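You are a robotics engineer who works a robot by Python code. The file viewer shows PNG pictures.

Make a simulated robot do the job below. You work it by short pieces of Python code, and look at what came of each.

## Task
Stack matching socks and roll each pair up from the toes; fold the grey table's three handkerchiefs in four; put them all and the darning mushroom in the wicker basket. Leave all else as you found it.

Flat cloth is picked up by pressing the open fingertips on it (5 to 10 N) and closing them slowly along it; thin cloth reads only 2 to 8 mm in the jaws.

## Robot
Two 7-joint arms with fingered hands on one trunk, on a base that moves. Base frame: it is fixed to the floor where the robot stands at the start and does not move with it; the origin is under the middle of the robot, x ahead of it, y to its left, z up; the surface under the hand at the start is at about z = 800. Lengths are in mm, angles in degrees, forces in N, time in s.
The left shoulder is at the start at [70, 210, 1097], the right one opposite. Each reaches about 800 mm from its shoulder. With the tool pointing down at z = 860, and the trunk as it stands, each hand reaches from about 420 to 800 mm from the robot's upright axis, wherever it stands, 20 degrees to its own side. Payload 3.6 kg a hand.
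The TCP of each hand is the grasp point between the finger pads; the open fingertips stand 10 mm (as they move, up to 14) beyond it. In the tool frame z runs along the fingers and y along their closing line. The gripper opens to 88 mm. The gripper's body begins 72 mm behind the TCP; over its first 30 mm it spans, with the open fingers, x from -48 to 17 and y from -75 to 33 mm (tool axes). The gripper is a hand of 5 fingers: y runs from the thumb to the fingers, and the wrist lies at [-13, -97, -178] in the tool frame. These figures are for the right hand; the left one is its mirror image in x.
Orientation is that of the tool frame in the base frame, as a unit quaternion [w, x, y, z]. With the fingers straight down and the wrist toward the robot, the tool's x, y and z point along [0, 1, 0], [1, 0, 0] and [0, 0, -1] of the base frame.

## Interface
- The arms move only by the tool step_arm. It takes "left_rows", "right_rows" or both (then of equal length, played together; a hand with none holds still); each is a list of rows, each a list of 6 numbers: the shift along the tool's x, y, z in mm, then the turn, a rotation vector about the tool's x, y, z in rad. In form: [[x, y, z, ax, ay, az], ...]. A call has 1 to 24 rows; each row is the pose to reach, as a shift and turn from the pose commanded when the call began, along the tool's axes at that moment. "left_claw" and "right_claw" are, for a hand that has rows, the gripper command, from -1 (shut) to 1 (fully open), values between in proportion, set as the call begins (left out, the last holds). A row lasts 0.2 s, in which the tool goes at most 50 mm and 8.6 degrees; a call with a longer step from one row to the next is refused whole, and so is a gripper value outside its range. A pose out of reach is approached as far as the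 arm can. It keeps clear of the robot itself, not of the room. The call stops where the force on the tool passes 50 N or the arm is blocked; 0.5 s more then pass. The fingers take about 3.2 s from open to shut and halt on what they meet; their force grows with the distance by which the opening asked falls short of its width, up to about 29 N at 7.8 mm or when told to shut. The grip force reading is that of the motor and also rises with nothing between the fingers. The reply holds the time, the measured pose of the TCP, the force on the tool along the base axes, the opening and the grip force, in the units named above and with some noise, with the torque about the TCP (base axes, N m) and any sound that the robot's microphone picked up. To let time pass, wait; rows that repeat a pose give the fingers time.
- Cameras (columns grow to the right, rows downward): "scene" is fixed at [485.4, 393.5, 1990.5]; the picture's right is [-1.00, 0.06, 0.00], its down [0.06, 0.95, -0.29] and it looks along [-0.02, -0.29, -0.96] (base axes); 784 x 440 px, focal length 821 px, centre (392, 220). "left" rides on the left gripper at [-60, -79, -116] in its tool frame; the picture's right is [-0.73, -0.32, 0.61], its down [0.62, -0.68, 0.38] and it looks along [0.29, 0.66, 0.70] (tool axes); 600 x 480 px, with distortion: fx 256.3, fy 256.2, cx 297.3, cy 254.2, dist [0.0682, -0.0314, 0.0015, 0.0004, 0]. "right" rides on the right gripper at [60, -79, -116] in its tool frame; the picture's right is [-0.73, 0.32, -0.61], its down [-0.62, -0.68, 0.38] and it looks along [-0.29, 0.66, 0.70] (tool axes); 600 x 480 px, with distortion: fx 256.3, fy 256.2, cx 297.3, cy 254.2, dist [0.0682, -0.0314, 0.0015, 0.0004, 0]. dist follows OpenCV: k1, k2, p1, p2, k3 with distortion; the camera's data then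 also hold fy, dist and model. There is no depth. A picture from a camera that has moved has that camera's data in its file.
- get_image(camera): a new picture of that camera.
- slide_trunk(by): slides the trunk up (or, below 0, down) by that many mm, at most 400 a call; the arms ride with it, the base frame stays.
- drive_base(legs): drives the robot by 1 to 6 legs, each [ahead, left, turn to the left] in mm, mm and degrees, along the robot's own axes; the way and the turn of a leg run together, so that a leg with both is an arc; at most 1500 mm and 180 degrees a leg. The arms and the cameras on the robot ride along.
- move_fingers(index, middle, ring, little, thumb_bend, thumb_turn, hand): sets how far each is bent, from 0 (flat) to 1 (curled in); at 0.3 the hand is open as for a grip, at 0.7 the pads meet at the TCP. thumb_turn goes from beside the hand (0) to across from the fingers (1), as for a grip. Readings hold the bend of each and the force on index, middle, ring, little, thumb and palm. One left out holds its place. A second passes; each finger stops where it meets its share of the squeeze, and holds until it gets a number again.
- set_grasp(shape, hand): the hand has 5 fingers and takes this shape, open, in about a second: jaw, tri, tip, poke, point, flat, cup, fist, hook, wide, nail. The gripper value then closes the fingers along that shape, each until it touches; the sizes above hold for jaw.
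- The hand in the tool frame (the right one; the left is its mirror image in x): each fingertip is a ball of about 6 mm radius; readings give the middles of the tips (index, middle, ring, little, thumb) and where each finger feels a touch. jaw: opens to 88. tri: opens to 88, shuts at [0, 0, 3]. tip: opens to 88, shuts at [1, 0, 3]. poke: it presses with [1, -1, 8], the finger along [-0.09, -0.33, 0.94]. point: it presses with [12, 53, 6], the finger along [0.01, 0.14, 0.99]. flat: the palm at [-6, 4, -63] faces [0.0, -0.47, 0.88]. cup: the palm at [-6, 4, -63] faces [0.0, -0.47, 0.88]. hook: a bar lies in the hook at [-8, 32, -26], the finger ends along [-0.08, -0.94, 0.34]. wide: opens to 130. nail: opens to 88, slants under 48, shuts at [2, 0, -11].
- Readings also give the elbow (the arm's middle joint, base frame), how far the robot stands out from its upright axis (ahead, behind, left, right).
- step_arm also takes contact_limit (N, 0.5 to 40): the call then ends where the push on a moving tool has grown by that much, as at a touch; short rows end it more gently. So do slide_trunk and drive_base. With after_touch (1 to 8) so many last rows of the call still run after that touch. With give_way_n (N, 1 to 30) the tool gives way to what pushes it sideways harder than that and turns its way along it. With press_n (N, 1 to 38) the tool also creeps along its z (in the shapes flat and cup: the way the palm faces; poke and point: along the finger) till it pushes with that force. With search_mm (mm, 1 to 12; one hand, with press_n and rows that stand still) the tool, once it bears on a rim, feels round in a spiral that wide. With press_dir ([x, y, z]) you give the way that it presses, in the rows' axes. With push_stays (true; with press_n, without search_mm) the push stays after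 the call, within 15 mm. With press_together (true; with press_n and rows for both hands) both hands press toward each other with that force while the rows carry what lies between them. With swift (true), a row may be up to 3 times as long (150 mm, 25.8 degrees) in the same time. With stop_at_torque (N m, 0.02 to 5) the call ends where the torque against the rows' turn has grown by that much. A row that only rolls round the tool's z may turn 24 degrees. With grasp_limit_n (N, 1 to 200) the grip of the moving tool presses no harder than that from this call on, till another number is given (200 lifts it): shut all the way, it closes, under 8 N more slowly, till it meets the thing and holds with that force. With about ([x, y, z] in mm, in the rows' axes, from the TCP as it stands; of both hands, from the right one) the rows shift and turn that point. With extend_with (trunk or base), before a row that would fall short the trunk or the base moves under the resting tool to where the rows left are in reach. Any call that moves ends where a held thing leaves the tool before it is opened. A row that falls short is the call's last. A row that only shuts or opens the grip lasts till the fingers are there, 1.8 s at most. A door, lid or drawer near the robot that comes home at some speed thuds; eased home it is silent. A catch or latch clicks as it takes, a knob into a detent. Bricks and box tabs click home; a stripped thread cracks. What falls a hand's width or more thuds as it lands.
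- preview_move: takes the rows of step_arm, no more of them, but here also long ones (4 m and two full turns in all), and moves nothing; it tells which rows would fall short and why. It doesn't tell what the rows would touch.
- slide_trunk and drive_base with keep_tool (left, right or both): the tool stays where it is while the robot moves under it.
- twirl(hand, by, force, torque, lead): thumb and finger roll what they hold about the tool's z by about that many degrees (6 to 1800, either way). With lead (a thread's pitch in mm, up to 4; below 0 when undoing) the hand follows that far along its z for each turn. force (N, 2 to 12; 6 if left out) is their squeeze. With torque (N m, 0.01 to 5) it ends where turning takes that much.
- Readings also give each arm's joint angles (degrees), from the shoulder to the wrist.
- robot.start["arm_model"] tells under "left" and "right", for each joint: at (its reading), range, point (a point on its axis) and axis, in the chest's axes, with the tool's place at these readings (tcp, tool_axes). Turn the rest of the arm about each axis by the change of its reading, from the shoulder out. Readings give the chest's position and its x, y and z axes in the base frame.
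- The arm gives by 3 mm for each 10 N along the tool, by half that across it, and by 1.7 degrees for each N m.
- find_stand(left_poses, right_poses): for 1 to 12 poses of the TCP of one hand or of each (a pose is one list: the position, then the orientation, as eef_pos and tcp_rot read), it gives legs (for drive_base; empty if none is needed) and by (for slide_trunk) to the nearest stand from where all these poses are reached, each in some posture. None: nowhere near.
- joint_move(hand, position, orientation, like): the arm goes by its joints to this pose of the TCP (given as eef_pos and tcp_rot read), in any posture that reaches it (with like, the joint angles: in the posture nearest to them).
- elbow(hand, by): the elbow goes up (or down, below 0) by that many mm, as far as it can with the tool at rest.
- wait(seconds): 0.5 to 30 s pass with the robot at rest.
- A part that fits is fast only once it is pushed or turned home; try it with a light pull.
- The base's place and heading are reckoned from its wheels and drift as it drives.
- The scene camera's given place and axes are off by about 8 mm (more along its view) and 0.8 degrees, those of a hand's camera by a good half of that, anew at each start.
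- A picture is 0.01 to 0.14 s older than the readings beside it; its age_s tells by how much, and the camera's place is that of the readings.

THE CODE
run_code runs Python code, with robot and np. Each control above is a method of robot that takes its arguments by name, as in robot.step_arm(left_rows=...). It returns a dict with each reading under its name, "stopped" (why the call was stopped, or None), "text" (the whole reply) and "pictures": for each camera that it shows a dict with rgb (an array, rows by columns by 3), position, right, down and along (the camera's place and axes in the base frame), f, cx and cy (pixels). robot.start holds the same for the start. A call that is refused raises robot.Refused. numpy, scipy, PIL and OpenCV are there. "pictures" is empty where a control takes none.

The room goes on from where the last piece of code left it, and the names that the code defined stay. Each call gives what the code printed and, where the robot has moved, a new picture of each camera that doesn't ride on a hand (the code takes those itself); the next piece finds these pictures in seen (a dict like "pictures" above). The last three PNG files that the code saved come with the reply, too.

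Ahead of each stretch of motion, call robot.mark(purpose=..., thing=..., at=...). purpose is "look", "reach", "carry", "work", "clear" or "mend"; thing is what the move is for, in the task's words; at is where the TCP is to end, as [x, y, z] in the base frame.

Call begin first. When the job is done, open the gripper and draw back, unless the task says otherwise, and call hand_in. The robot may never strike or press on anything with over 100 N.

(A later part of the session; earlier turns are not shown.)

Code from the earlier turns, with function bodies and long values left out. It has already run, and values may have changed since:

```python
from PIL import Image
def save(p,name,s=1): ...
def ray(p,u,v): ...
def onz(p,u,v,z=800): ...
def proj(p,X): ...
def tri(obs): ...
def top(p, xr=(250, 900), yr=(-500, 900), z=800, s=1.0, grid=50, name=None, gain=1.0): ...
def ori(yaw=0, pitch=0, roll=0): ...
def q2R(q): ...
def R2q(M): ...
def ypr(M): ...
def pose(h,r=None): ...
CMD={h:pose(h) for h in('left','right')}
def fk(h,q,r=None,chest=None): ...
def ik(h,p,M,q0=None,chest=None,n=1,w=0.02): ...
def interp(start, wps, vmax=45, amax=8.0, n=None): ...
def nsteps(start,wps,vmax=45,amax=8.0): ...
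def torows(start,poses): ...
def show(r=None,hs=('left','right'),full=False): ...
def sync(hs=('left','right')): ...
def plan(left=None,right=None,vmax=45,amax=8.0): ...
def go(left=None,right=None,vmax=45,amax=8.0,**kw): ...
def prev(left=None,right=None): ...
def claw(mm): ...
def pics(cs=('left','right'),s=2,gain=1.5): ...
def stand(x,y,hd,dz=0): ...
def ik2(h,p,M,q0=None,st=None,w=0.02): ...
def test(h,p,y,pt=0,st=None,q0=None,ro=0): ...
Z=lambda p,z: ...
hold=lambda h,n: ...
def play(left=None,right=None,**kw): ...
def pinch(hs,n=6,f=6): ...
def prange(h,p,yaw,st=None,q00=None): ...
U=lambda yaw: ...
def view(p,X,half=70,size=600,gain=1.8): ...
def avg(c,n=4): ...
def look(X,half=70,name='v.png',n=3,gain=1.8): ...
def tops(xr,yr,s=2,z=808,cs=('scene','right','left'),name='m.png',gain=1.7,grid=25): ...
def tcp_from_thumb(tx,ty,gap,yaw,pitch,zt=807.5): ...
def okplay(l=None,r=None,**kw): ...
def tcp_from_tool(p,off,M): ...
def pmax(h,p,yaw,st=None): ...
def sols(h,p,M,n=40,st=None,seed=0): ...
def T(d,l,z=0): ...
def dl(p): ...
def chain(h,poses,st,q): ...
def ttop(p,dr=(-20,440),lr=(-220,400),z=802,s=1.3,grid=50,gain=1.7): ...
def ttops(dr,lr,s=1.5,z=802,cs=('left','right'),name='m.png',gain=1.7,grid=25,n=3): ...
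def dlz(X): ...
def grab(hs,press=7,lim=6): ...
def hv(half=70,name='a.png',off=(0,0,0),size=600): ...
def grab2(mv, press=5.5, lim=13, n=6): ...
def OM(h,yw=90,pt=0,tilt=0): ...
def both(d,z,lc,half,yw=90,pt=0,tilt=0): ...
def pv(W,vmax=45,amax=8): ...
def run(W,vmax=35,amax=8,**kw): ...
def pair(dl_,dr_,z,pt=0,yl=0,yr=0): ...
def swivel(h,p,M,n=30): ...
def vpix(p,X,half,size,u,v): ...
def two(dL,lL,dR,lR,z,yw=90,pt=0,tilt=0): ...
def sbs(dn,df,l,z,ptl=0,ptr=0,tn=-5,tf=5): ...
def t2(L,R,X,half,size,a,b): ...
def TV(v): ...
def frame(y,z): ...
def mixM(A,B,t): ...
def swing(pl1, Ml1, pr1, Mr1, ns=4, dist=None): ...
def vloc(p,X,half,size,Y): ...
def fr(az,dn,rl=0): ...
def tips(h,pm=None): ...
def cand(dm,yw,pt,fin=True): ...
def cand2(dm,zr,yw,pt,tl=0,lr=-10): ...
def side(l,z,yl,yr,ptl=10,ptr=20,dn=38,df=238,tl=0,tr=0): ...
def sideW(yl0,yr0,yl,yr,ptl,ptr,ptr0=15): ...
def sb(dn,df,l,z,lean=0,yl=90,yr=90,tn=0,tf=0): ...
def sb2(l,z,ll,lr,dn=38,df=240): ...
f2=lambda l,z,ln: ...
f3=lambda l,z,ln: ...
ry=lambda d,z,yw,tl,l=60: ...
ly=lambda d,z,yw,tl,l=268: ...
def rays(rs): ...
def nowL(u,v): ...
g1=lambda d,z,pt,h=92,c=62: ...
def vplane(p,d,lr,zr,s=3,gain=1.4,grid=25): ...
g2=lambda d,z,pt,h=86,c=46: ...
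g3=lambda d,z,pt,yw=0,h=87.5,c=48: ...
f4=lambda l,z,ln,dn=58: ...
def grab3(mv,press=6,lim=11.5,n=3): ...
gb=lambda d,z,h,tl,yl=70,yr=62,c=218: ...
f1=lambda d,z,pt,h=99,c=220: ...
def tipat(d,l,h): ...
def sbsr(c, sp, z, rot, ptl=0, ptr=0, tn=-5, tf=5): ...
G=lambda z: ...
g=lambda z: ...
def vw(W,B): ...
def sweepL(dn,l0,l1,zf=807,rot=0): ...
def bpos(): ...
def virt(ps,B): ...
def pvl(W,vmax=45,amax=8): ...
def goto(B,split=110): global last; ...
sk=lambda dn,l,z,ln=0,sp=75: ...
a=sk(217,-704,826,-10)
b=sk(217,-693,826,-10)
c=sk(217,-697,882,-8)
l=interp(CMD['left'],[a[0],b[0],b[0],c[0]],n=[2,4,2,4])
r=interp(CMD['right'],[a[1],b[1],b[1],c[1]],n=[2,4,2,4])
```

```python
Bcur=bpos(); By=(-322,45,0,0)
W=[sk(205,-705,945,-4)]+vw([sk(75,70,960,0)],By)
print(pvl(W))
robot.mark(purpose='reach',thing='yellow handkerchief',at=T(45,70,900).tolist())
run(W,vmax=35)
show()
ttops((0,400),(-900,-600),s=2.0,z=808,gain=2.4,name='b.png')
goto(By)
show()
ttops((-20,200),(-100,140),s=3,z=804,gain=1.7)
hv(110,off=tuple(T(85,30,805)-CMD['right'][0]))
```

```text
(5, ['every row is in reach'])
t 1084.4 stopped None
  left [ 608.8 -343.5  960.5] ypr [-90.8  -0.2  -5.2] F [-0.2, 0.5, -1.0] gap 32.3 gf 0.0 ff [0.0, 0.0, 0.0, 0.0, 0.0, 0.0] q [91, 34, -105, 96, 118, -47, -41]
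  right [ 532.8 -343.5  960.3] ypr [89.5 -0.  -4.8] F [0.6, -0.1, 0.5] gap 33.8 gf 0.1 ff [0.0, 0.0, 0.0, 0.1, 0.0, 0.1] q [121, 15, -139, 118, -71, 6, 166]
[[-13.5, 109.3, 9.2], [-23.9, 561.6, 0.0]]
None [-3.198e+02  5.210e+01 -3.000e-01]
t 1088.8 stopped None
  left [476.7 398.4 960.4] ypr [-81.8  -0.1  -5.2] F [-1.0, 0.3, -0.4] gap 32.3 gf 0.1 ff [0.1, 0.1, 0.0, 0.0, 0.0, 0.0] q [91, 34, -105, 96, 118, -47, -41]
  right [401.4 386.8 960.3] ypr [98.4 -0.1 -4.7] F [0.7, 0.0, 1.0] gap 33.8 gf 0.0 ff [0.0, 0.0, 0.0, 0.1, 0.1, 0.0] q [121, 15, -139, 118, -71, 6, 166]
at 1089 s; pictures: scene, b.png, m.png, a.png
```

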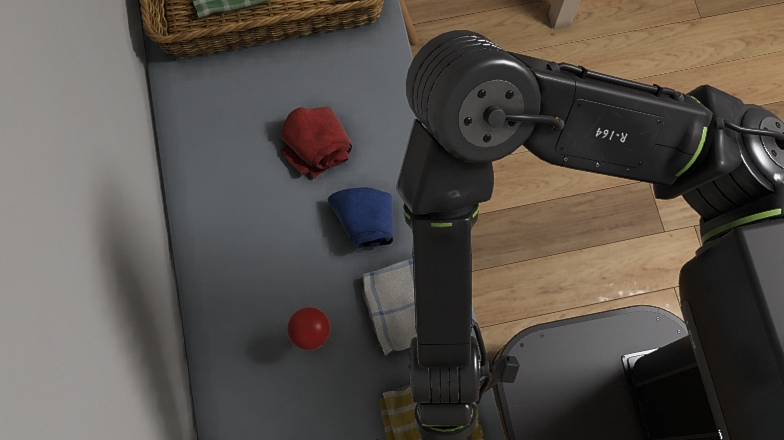

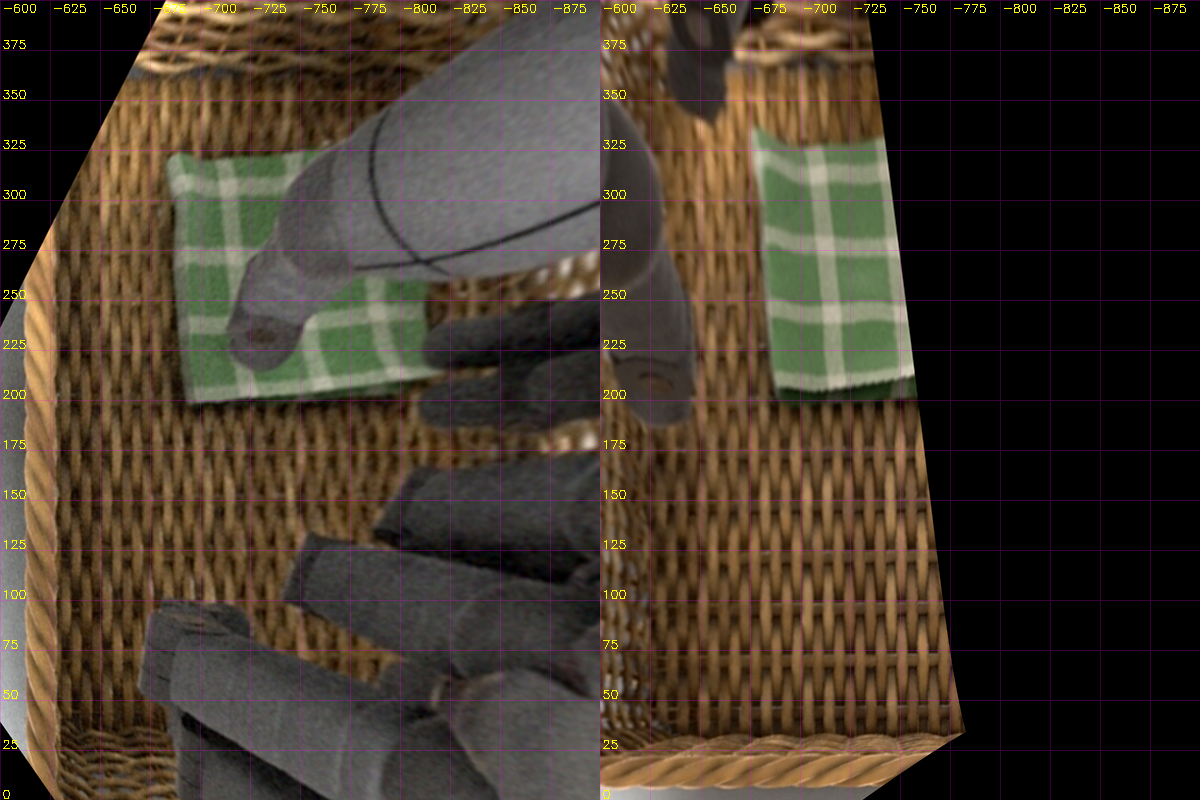

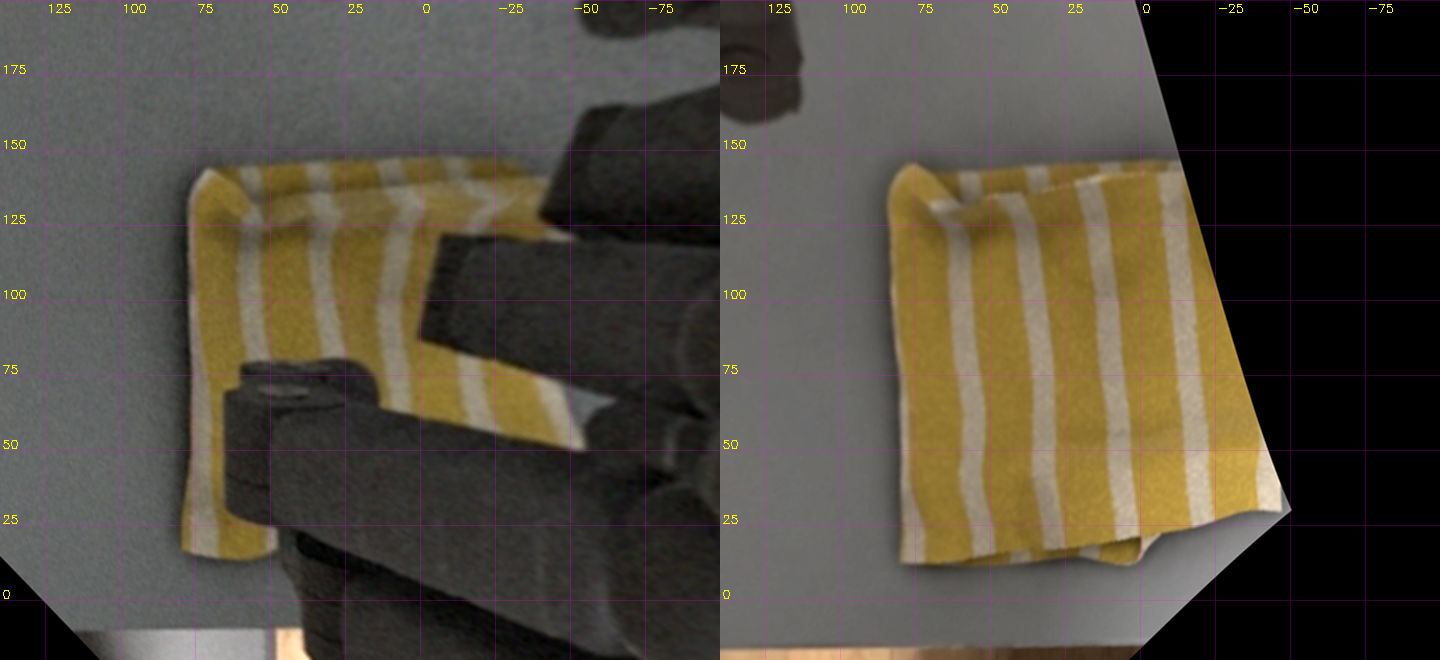

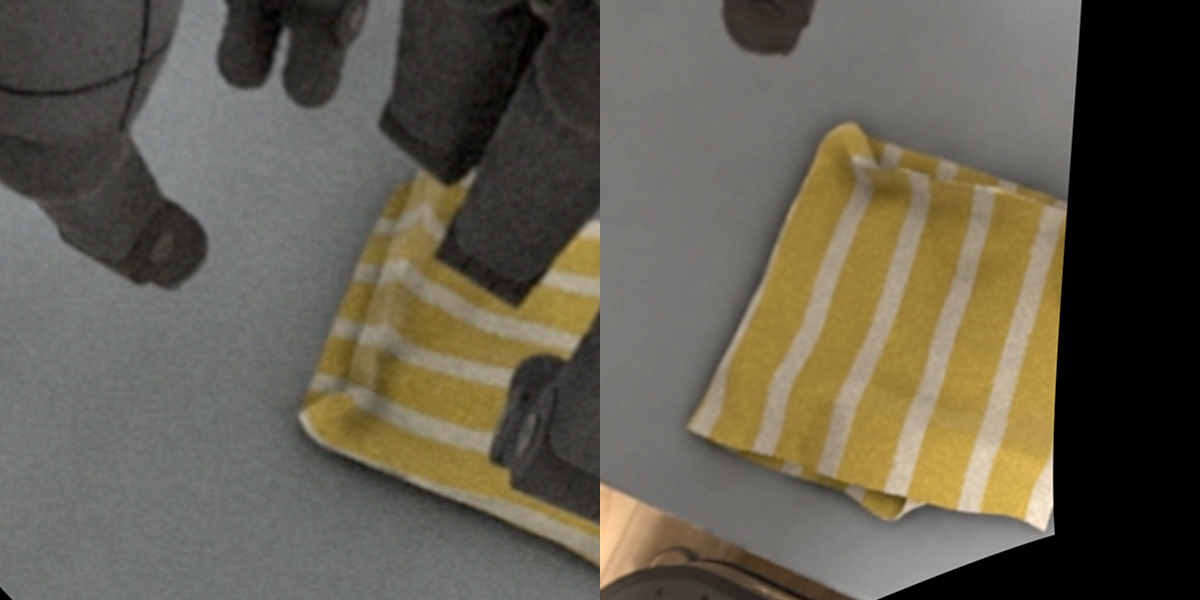

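```python
print([j['range'] for j in robot.start['arm_model']['right']['joints']] if 'joints' in robot.start['arm_model']['right'] else robot.start['arm_model']['right'])
def sb2(pr,pl,z,ln=0,tn=-5,tf=5):
    return (T(pl[0],pl[1],z),OM('left',90,ln,tf)),(T(pr[0],pr[1],z),OM('right',90,-ln,tn))
Y=lambda z:sb2((39,81),(120,81),z)
W=[Y(880),Y(838)]
t=pvl(W+[Y(811)]);print(t)
if 'every' in t[1][0]:
    run(W,vmax=30,lc=claw(32),rc=claw(32))
    show(full=True)
    ttops((-20,200),(-60,160),s=3,z=806,gain=1.7)
    hv(70,off=(0,0,-20))
```

```text
{'at': [122.1, 34.78, -111.84, 116.27, 74.78, -69.97, 85.0], 'range': [[-66.0, 170.0], [-23.0, 147.0], [-147.0, 147.0], [2.0, 144.0], [-164.0, 164.0], [-81.0, 81.0], [-172.0, 172.0]], 'point': [[68.1, -143.3, 0.1], [68.1, -211.2, 0.1], [132.0, -263.7, 40.3], [300.1, -364.1, 133.3], [351.9, -281.9, 123.6], [405.7, -96.5, 79.6], [438.9, -96.4, 35.7]], 'axis': [[0.0, -1.0, -0.0008], [0.5329, 0.0007, -0.8461], [0.695, -0.5708, 0.4373], [-0.3151, 0.3048, 0.8988], [0.2719, 0.9363, -0.2222], [0.7946, -0.0882, 0.6007], [0.6031, 0.0013, -0.7977]], 'slides': [False, False, False, False, False, False, False], 'tcp': [502.9, -83.6, -98.1], 'tool_axes': [[0.0, 1.0, 0.0016], [1.0, -0.0001, 0.0016], [0.0016, 0.0016, -1.0]]}
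(4, ['every row is in reach'])
t 1091.0 stopped None
  left [441. 399. 838.] ypr [-82.   -0.2  -5.2] F [-0.9, 0.1, 0.2] gap 32.3 gf 0.0 ff [0.0, 0.0, 0.1, 0.0, 0.0, 0.1] q [79, 32, -111, 94, 110, -35, -44]
    tips [[-6.9, 21.8, 3.4], [7.6, 21.6, 2.4], [21.1, -5.5, -46.9], [30.8, -7.3, -52.3], [-0.4, -23.2, 2.6]] bend [0.55, 0.55, 0.95, 0.96, 0.54, 1.0] elbow [293.0, 704.0, 1149.0]
  right [362.5 386.3 837.4] ypr [98.4  0.  -5.1] F [0.2, 0.1, 1.2] gap 33.8 gf 0.2 ff [0.0, 0.0, 0.1, 0.0, 0.0, 0.0] q [103, 7, -147, 115, -13, -14, 101]
    tips [[7.9, 21.8, 3.2], [-7.1, 21.9, 2.4], [-20.6, -6.3, -46.6], [-29.8, -6.6, -51.8], [-0.2, -23.6, 1.6]] bend [0.55, 0.55, 0.95, 0.96, 0.55, 1.0] elbow [413.0, 131.0, 1259.0]
at 1091 s; pictures: scene, m.png, a.png
```

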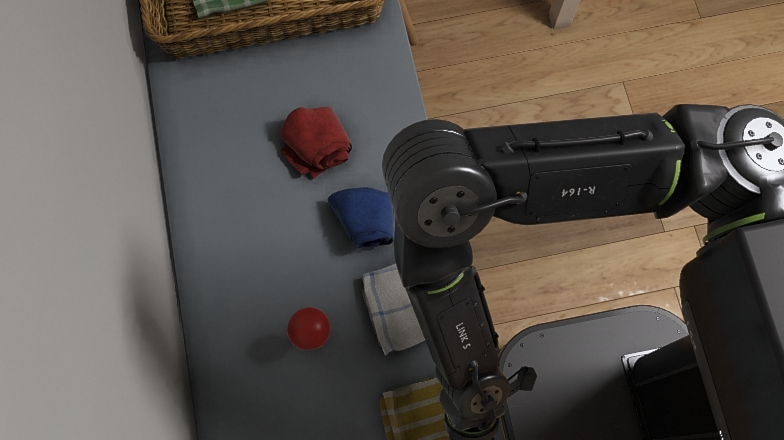

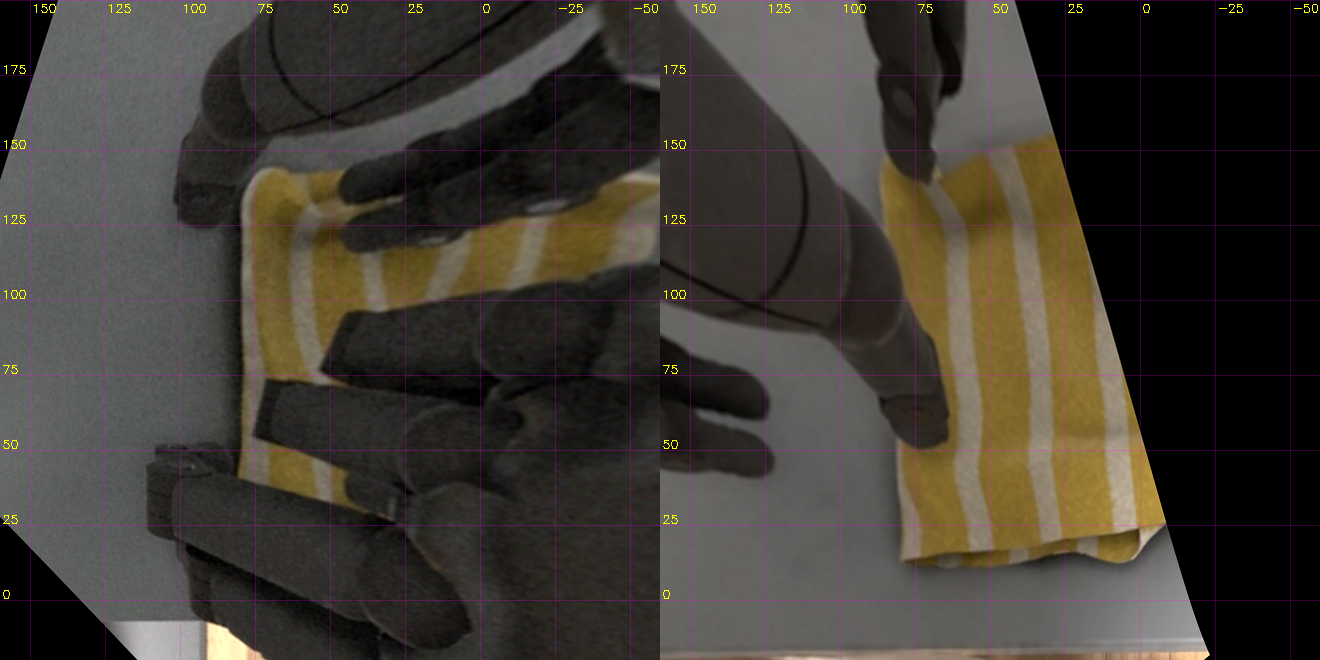

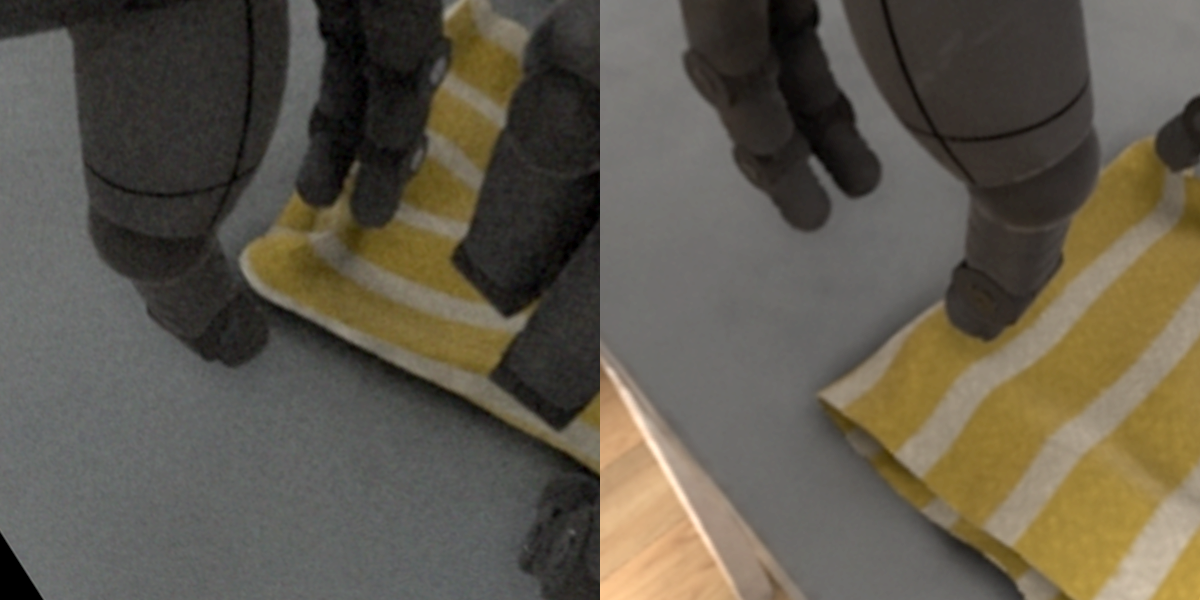

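```python
robot.mark(purpose='reach',thing='yellow handkerchief',at=T(39,69,812).tolist())
run([sb2((39,81.5),(118,80.5),814)],vmax=12)
show()
hv(55,off=(0,0,0))
```

```text
t 1092.0 stopped None
  left [440.1 396.7 814.1] ypr [-81.4   0.1  -4.8] F [-0.7, -0.2, 0.0] gap 32.3 gf 0.1 ff [0.0, 0.0, 0.1, 0.0, 0.1, 0.1] q [76, 31, -112, 92, 108, -33, -44]
  right [361.7 386.8 814.8] ypr [98.4  0.  -5.1] F [1.0, -0.2, 0.9] gap 33.8 gf 0.1 ff [0.0, 0.0, 0.0, 0.0, 0.1, 0.0] q [99, 7, -147, 112, -14, -15, 100]
at 1092 s; pictures: scene, a.png
```

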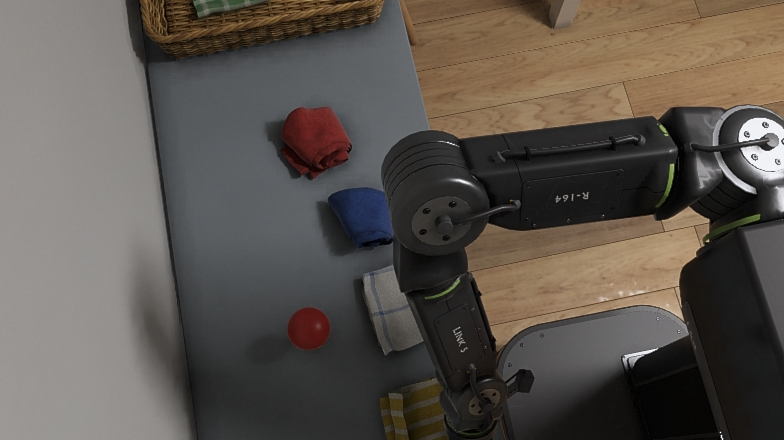

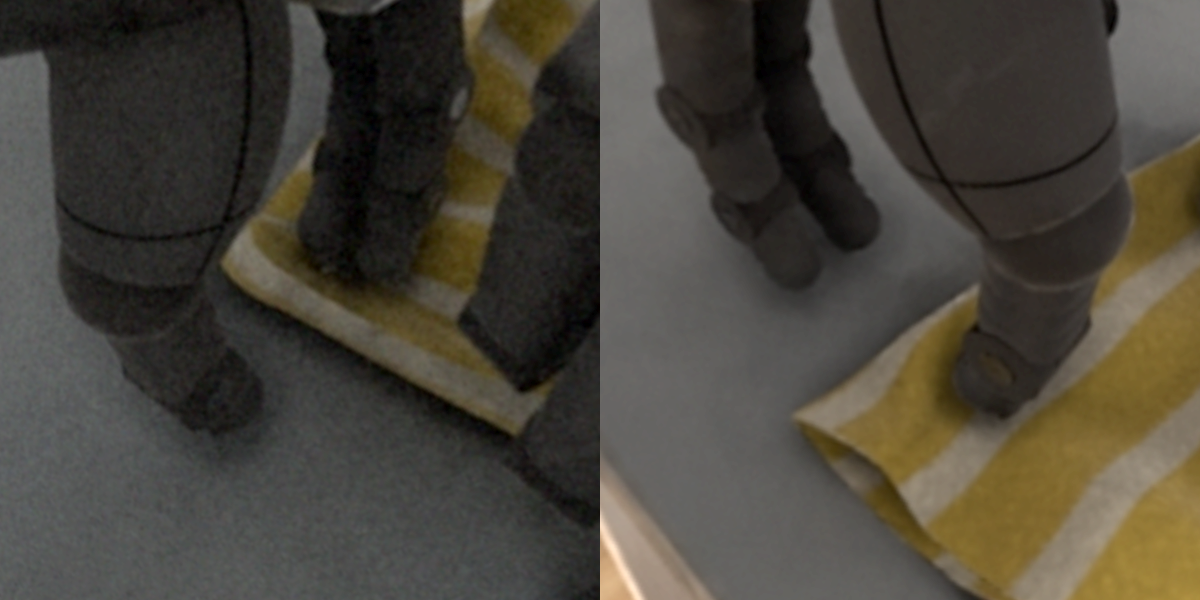

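```python
l=interp(CMD['left'],[(CMD['left'][0]+TV([0,-19,-1.5]),CMD['left'][1])],n=[6]); r=interp(CMD['right'],[(CMD['right'][0]+TV([0,-13,-1.5]),CMD['right'][1])],n=[6])
okplay(l+[l[-1]]*3,r+[r[-1]]*3,lc=-1,rc=-1,grasp_limit_n=10)
show(full=True)
hv(55,off=(0,0,0))
```

```text
t 1094.5 stopped None
  left [443.7 377.6 813.9] ypr [-81.5   0.2  -4.8] F [-1.2, 0.2, 3.8] gap 0.0 gf 10.1 ff [0.1, 0.0, 0.1, 0.0, 0.1, 0.0] q [76, 28, -111, 90, 107, -33, -42]
    tips [[-8.8, -0.5, 2.6], [6.2, -0.2, 4.2], [21.3, -5.9, -49.9], [30.1, -7.6, -55.5], [-0.8, -10.0, 3.3]] bend [0.71, 0.71, 0.98, 0.99, 0.7, 1.0] elbow [302.0, 683.0, 1132.0]
  right [364.  373.8 813.9] ypr [98.4  0.  -5.2] F [1.2, 0.2, 3.9] gap 0.0 gf 10.1 ff [0.1, 0.0, 0.0, 0.0, 0.0, 0.0] q [99, 9, -147, 112, -15, -14, 98]
    tips [[6.1, -0.6, 1.8], [-5.2, 4.2, 4.8], [-21.7, -6.9, -49.1], [-29.3, -7.3, -53.9], [0.0, -4.6, 3.5]] bend [0.72, 0.69, 0.97, 0.98, 0.7, 1.0] elbow [416.0, 119.0, 1235.0]
at 1095 s; pictures: scene, a.png
```

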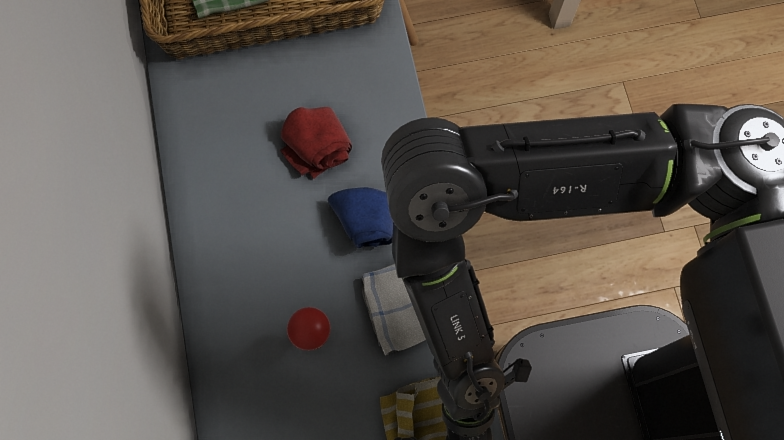

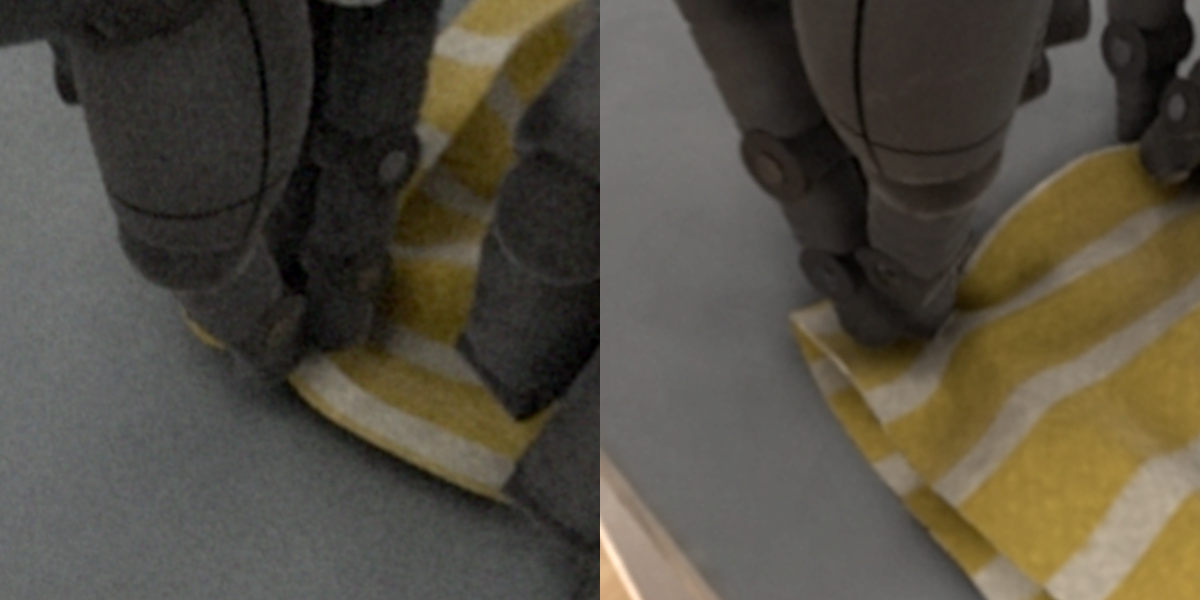

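```python
robot.mark(purpose='carry',thing='yellow handkerchief',at=T(39,60,960).tolist())
def mv2(v,n,**kw):
    l=interp(CMD['left'],[(CMD['left'][0]+TV(v),CMD['left'][1])],n=[n]); r=interp(CMD['right'],[(CMD['right'][0]+TV(v),CMD['right'][1])],n=[n])
    return okplay(l,r,**kw)
mv2([0,0,20],3)
show(full=True)
hv(55,off=(0,0,-5))
```

```text
t 1096.3 stopped None
  left [443.4 377.9 832.7] ypr [-81.5   0.2  -4.8] F [-0.6, -0.2, -0.3] gap 0.0 gf 10.2 ff [0.0, 0.1, 0.0, 0.0, 0.0, 0.1] q [79, 29, -113, 93, 108, -33, -40]
    tips [[-6.8, 0.5, 2.8], [6.9, 0.4, 4.5], [21.2, -4.1, -55.9], [30.7, -5.8, -58.4], [-0.4, -9.6, 4.2]] bend [0.71, 0.71, 1.0, 1.0, 0.7, 1.0] elbow [304.0, 687.0, 1148.0]
  right [363.9 373.8 832.7] ypr [98.4  0.  -5.1] F [0.5, -0.2, 0.3] gap 0.0 gf 10.4 ff [0.0, 0.0, 0.0, 0.1, 0.1, 0.1] q [101, 11, -146, 115, -8, -14, 92]
    tips [[5.4, -0.7, 2.6], [-9.9, 1.6, 5.0], [-21.3, -4.1, -54.5], [-31.9, -4.1, -59.4], [-1.0, -1.6, 3.1]] bend [0.71, 0.7, 1.0, 1.0, 0.32, 1.0] elbow [415.0, 111.0, 1249.0]
at 1096 s; pictures: scene, a.png
```

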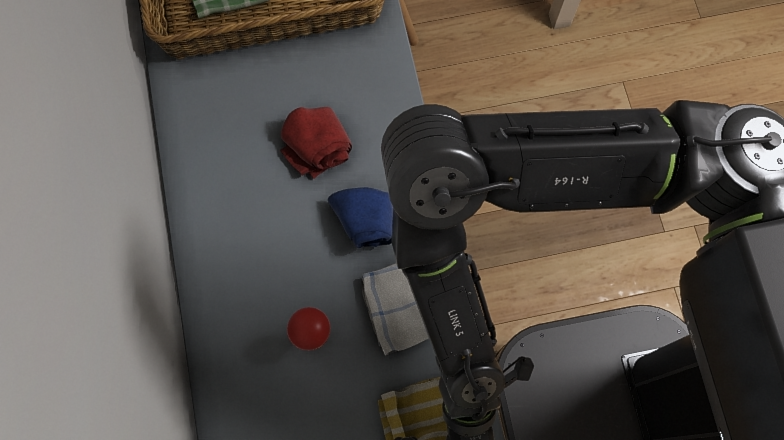

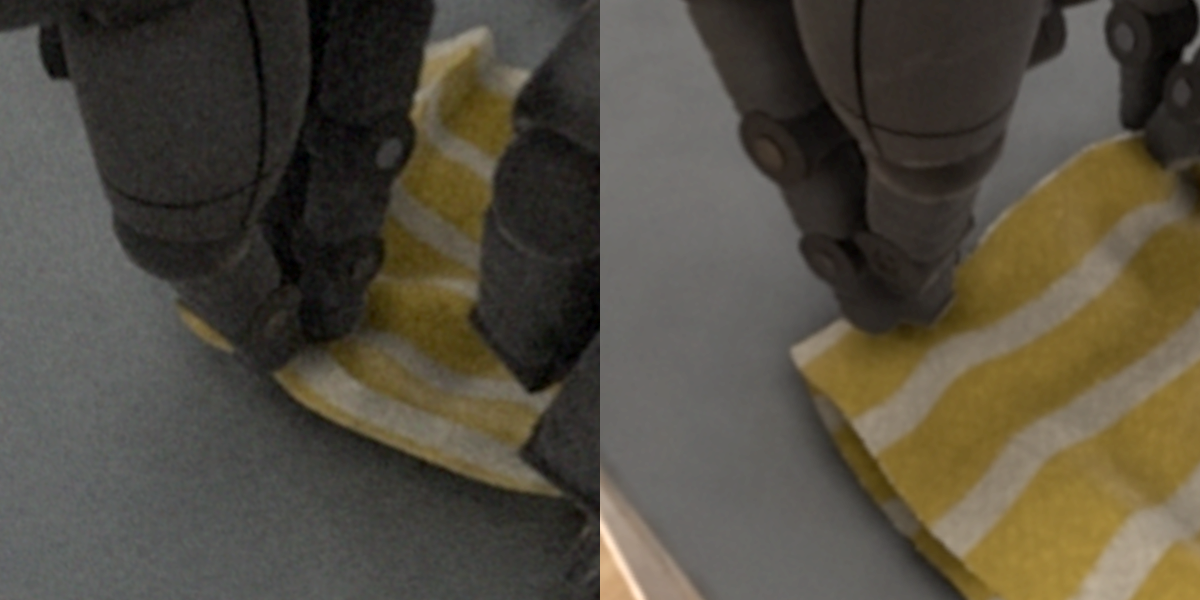

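```python
Lp,Rp=avg('left',10),avg('right',8)
Xl=CMD['left'][0]+np.array([0,0,-8]); Xr=CMD['right'][0]+np.array([0,0,-8])
Image.fromarray(np.vstack([np.hstack([view(Lp,Xl,40,600,3.0),view(Rp,Xl,40,600,2.4)]),np.hstack([view(Lp,Xr,50,600,3.0),view(Rp,Xr,40,600,2.4)])])).save('v.png')
ttops((-20,200),(-70,150),s=3,z=804,gain=1.9)
```

```text
at 1096 s; pictures: v.png, m.png
```

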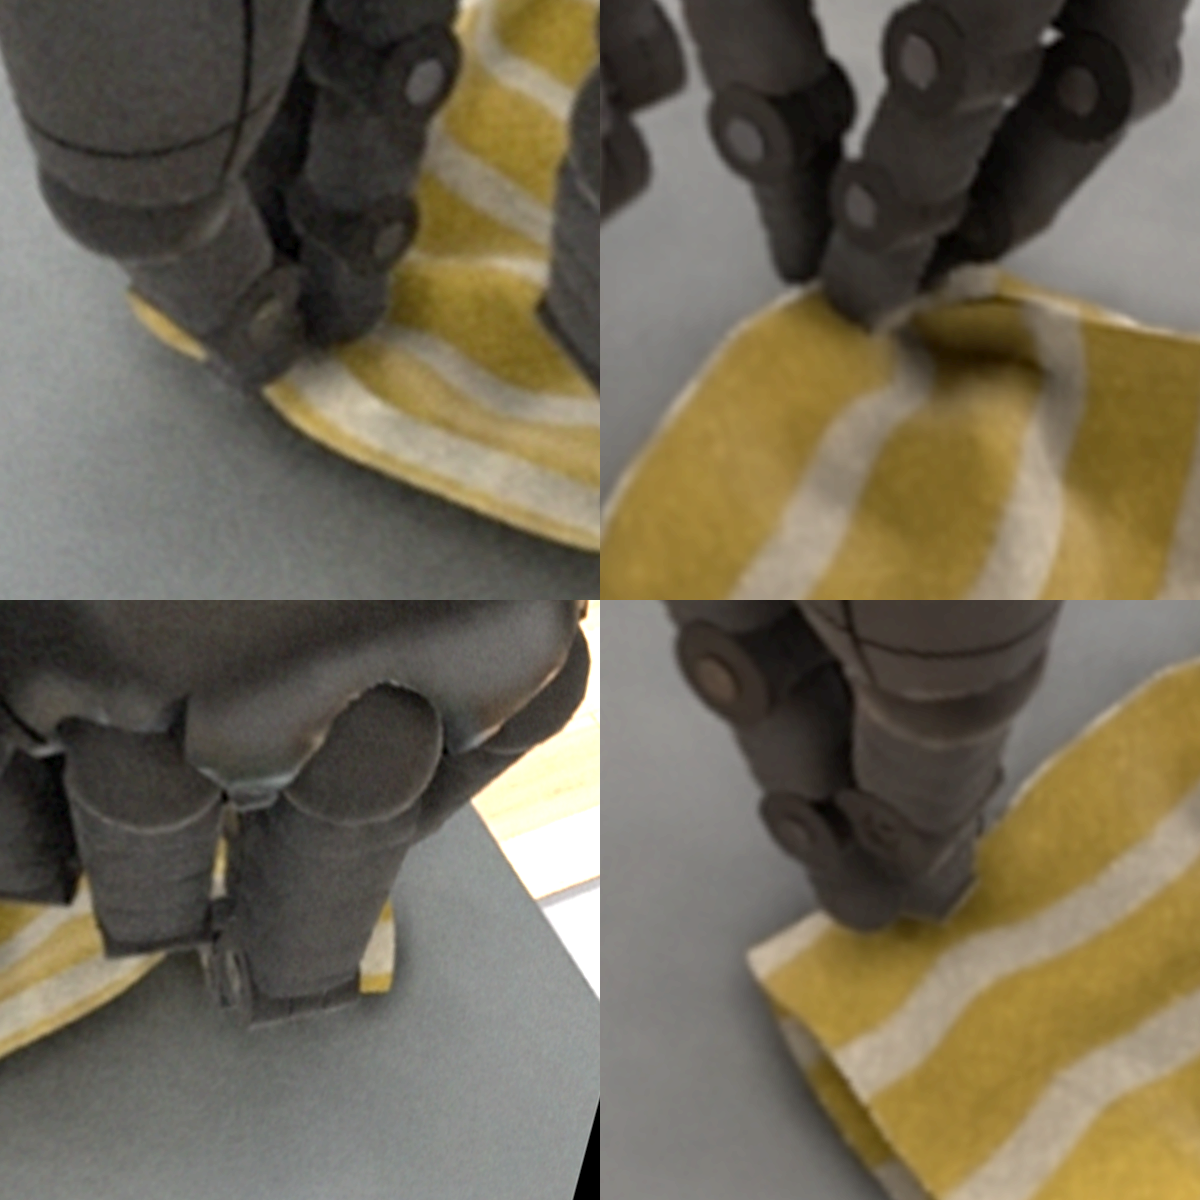

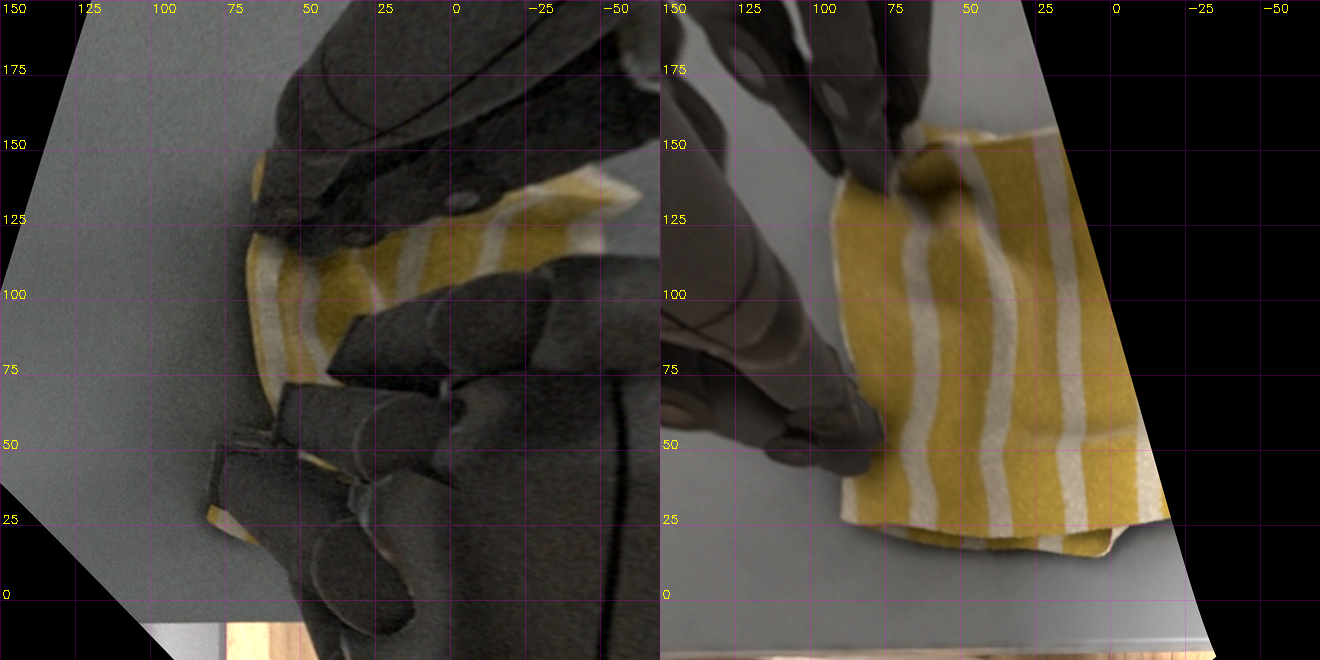

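```python
robot.mark(purpose='mend',thing='yellow handkerchief',at=T(39,55,850).tolist())
mv2([0,-12,18],3)
show(full=True)
def quad(h1=45,h2=45,dz=-12):
    global Lp,Rp
    Lp,Rp=avg('left',10),avg('right',8)
    Xl=CMD['left'][0]+np.array([0,0,dz]); Xr=CMD['right'][0]+np.array([0,0,dz])
    Image.fromarray(np.vstack([np.hstack([view(Lp,Xl,h1,560,3.0),view(Rp,Xl,h1,560,2.4)]),np.hstack([view(Lp,Xr,h2,560,3.0),view(Rp,Xr,h2,560,2.4)])])).save('v.png')
quad(55,55)
```

```text
t 1097.6 stopped None
  left [446.1 365.8 850. ] ypr [-81.5   0.2  -4.8] F [-0.7, 0.4, -0.9] gap 0.0 gf 9.9 ff [0.0, 0.0, 0.0, 0.0, 0.0, 0.0] q [81, 28, -112, 94, 107, -33, -37]
    tips [[-6.8, 0.5, 2.8], [6.9, 0.4, 4.5], [21.2, -4.1, -55.9], [30.7, -5.8, -58.4], [-0.4, -9.6, 4.2]] bend [0.71, 0.71, 1.0, 1.0, 0.7, 1.0] elbow [309.0, 682.0, 1158.0]
  right [365.6 361.6 851. ] ypr [98.4  0.  -5.1] F [0.6, 0.2, 0.5] gap 0.0 gf 9.8 ff [0.0, 0.0, 0.1, 0.1, 0.1, 0.1] q [105, 13, -146, 118, -7, -13, 91]
    tips [[5.4, -0.7, 2.6], [-9.9, 1.6, 5.0], [-21.3, -4.1, -54.5], [-31.9, -4.1, -59.4], [-1.0, -1.6, 3.1]] bend [0.71, 0.7, 1.0, 1.0, 0.32, 1.0] elbow [412.0, 97.0, 1267.0]
at 1098 s; pictures: scene, v.png
```

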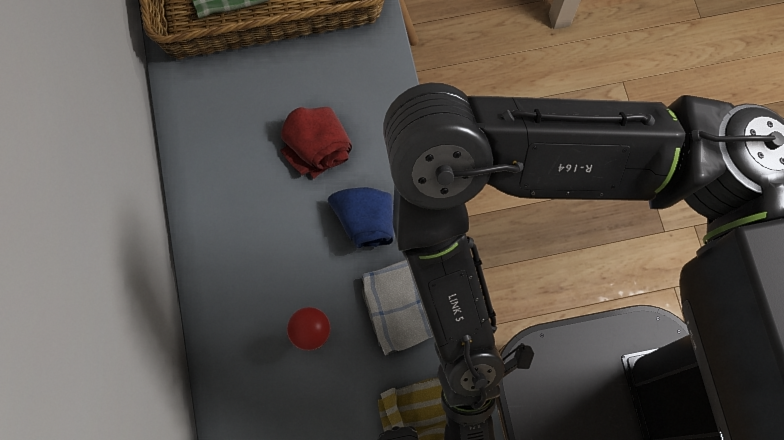

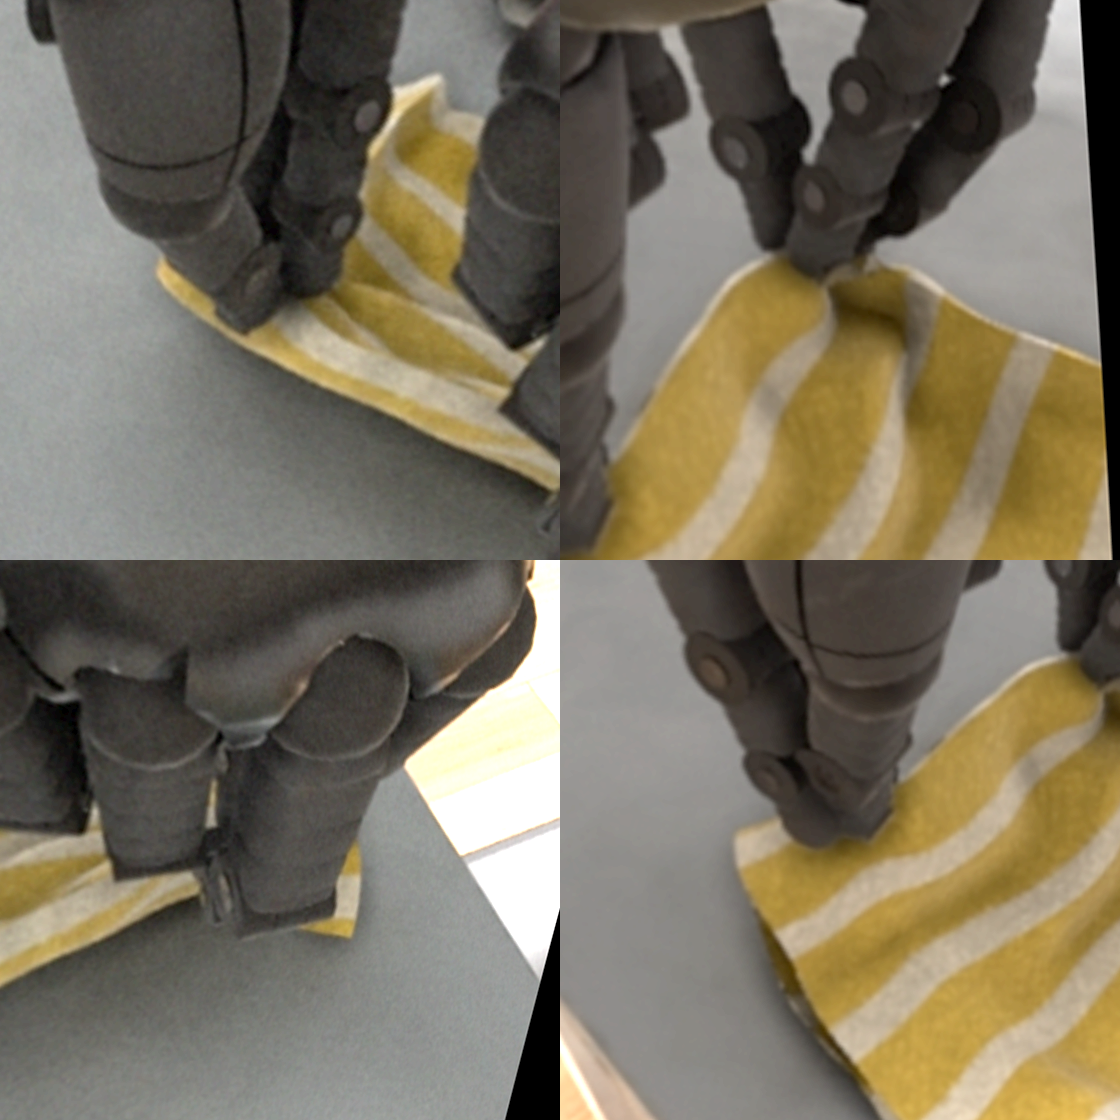

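```python
r=hold('right',5)
okplay(None,r,rc=claw(36))
show(hs=('right',),full=True)
quad(55,55,-18)
ttops((-20,200),(-70,150),s=3,z=804,gain=1.9)
```

```text
t 1099.5 stopped None
  right [365.6 361.7 850.9] ypr [98.4  0.  -5.1] F [0.5, 0.4, 0.7] gap 35.3 gf 0.1 ff [0.1, 0.0, 0.0, 0.0, 0.0, 0.0] q [105, 13, -146, 118, -7, -13, 91]
    tips [[6.8, 23.3, 3.5], [-7.3, 24.6, 3.6], [-21.7, -6.1, -46.7], [-30.2, -6.6, -52.3], [-0.2, -25.6, 2.1]] bend [0.54, 0.54, 0.95, 0.96, 0.52, 1.0] elbow [412.0, 97.0, 1267.0]
at 1100 s; pictures: scene, v.png, m.png
```

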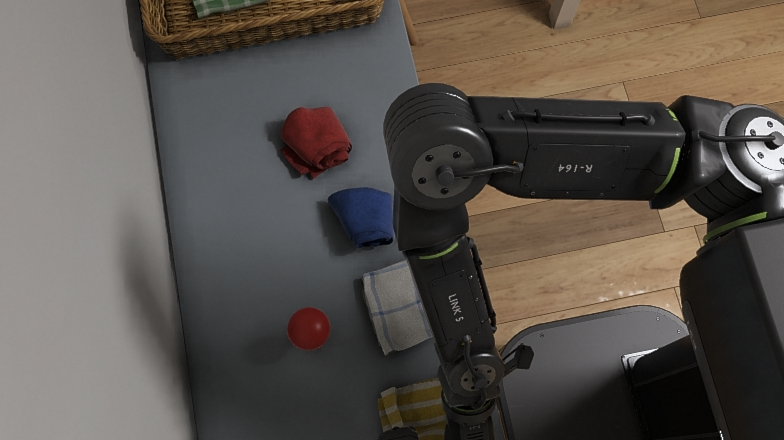

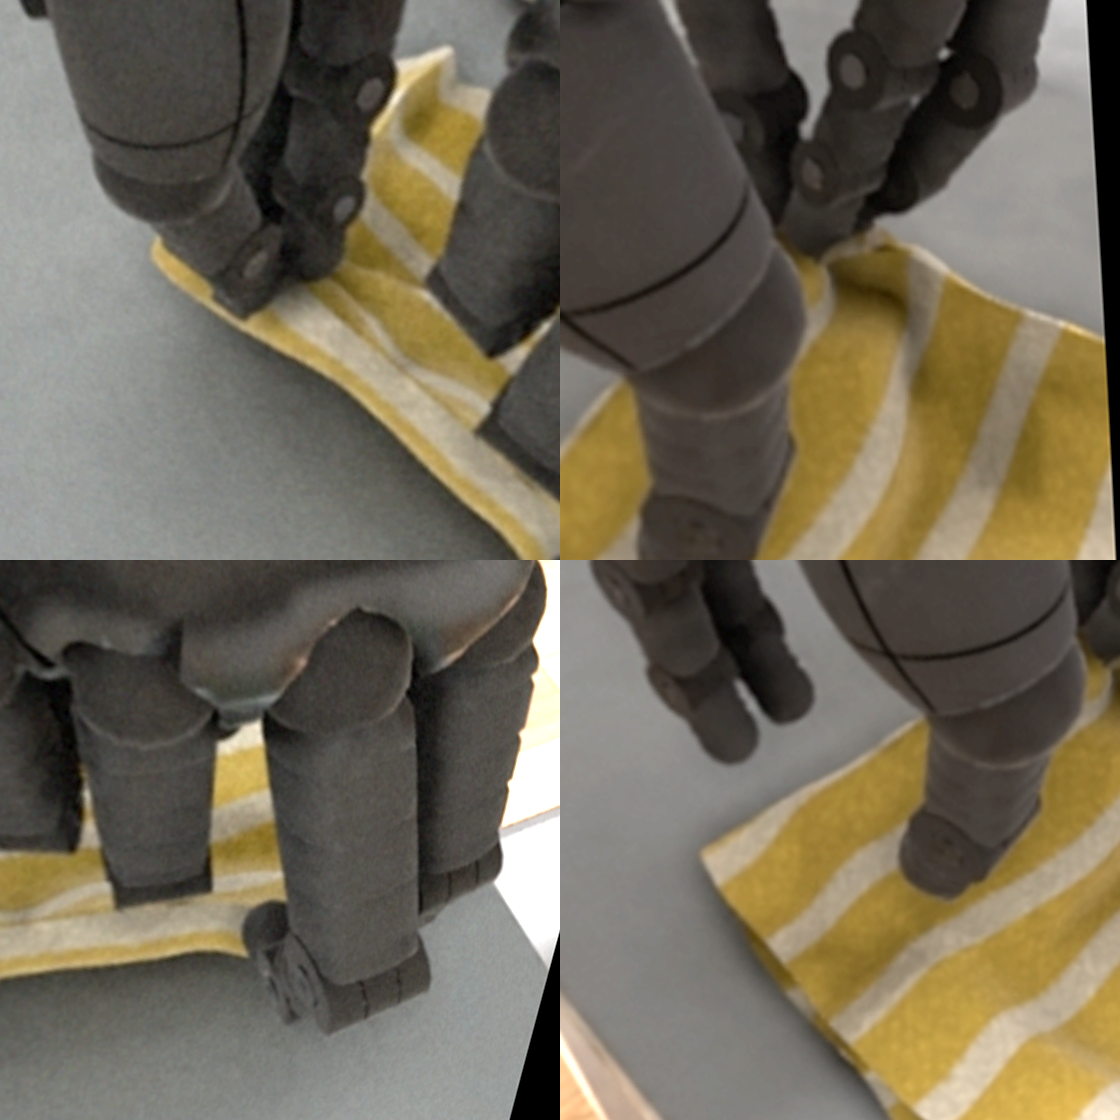

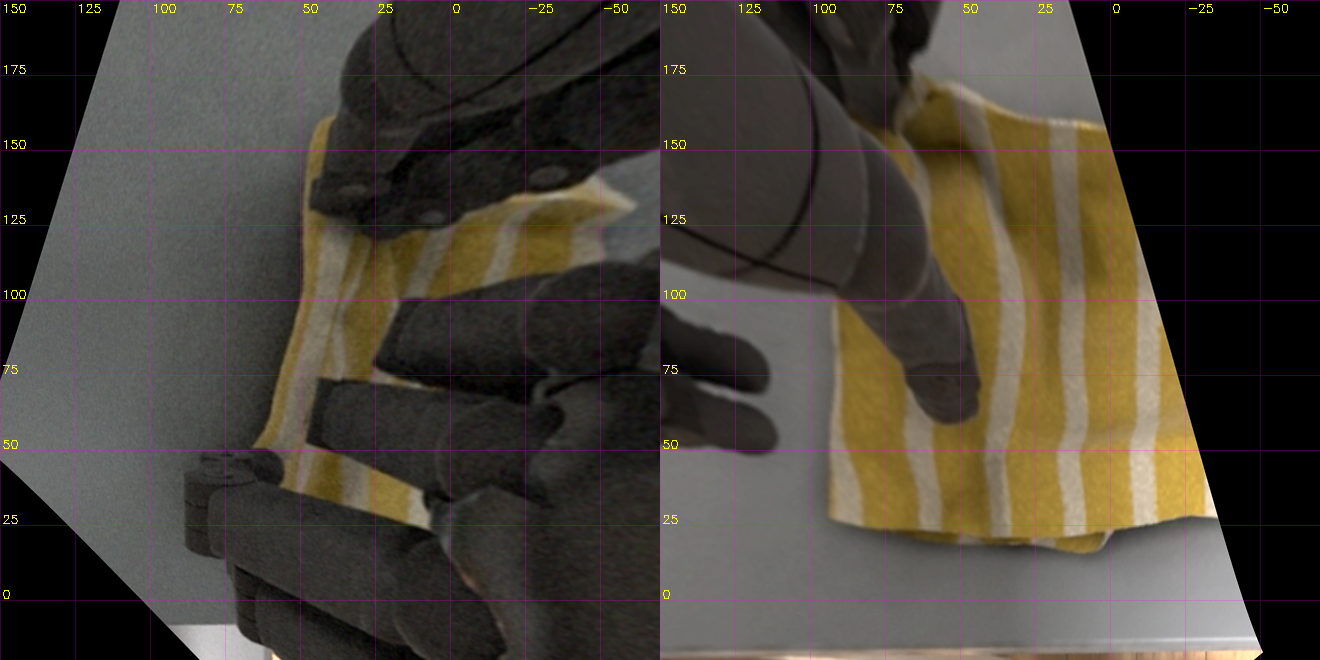

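```python
Mr=OM('right',90,11,-5)
r=interp(CMD['right'],[(T(40,72,835),OM('right',90,7,-5)),(T(40,70,821),Mr)],n=[2,2])
okplay(None,r)
quad(55,45,-5)
show(hs=('right',))
```

```text
t 1100.9 stopped None
  right [364.5 375.4 821.7] ypr [97.6 11.  -5.2] F [0.9, 0.3, 1.0] gap 35.3 gf 0.0 ff [0.1, 0.0, 0.0, 0.1, 0.0, 0.0] q [104, 2, -146, 112, 30, -15, 64]
at 1101 s; pictures: scene, v.png
```

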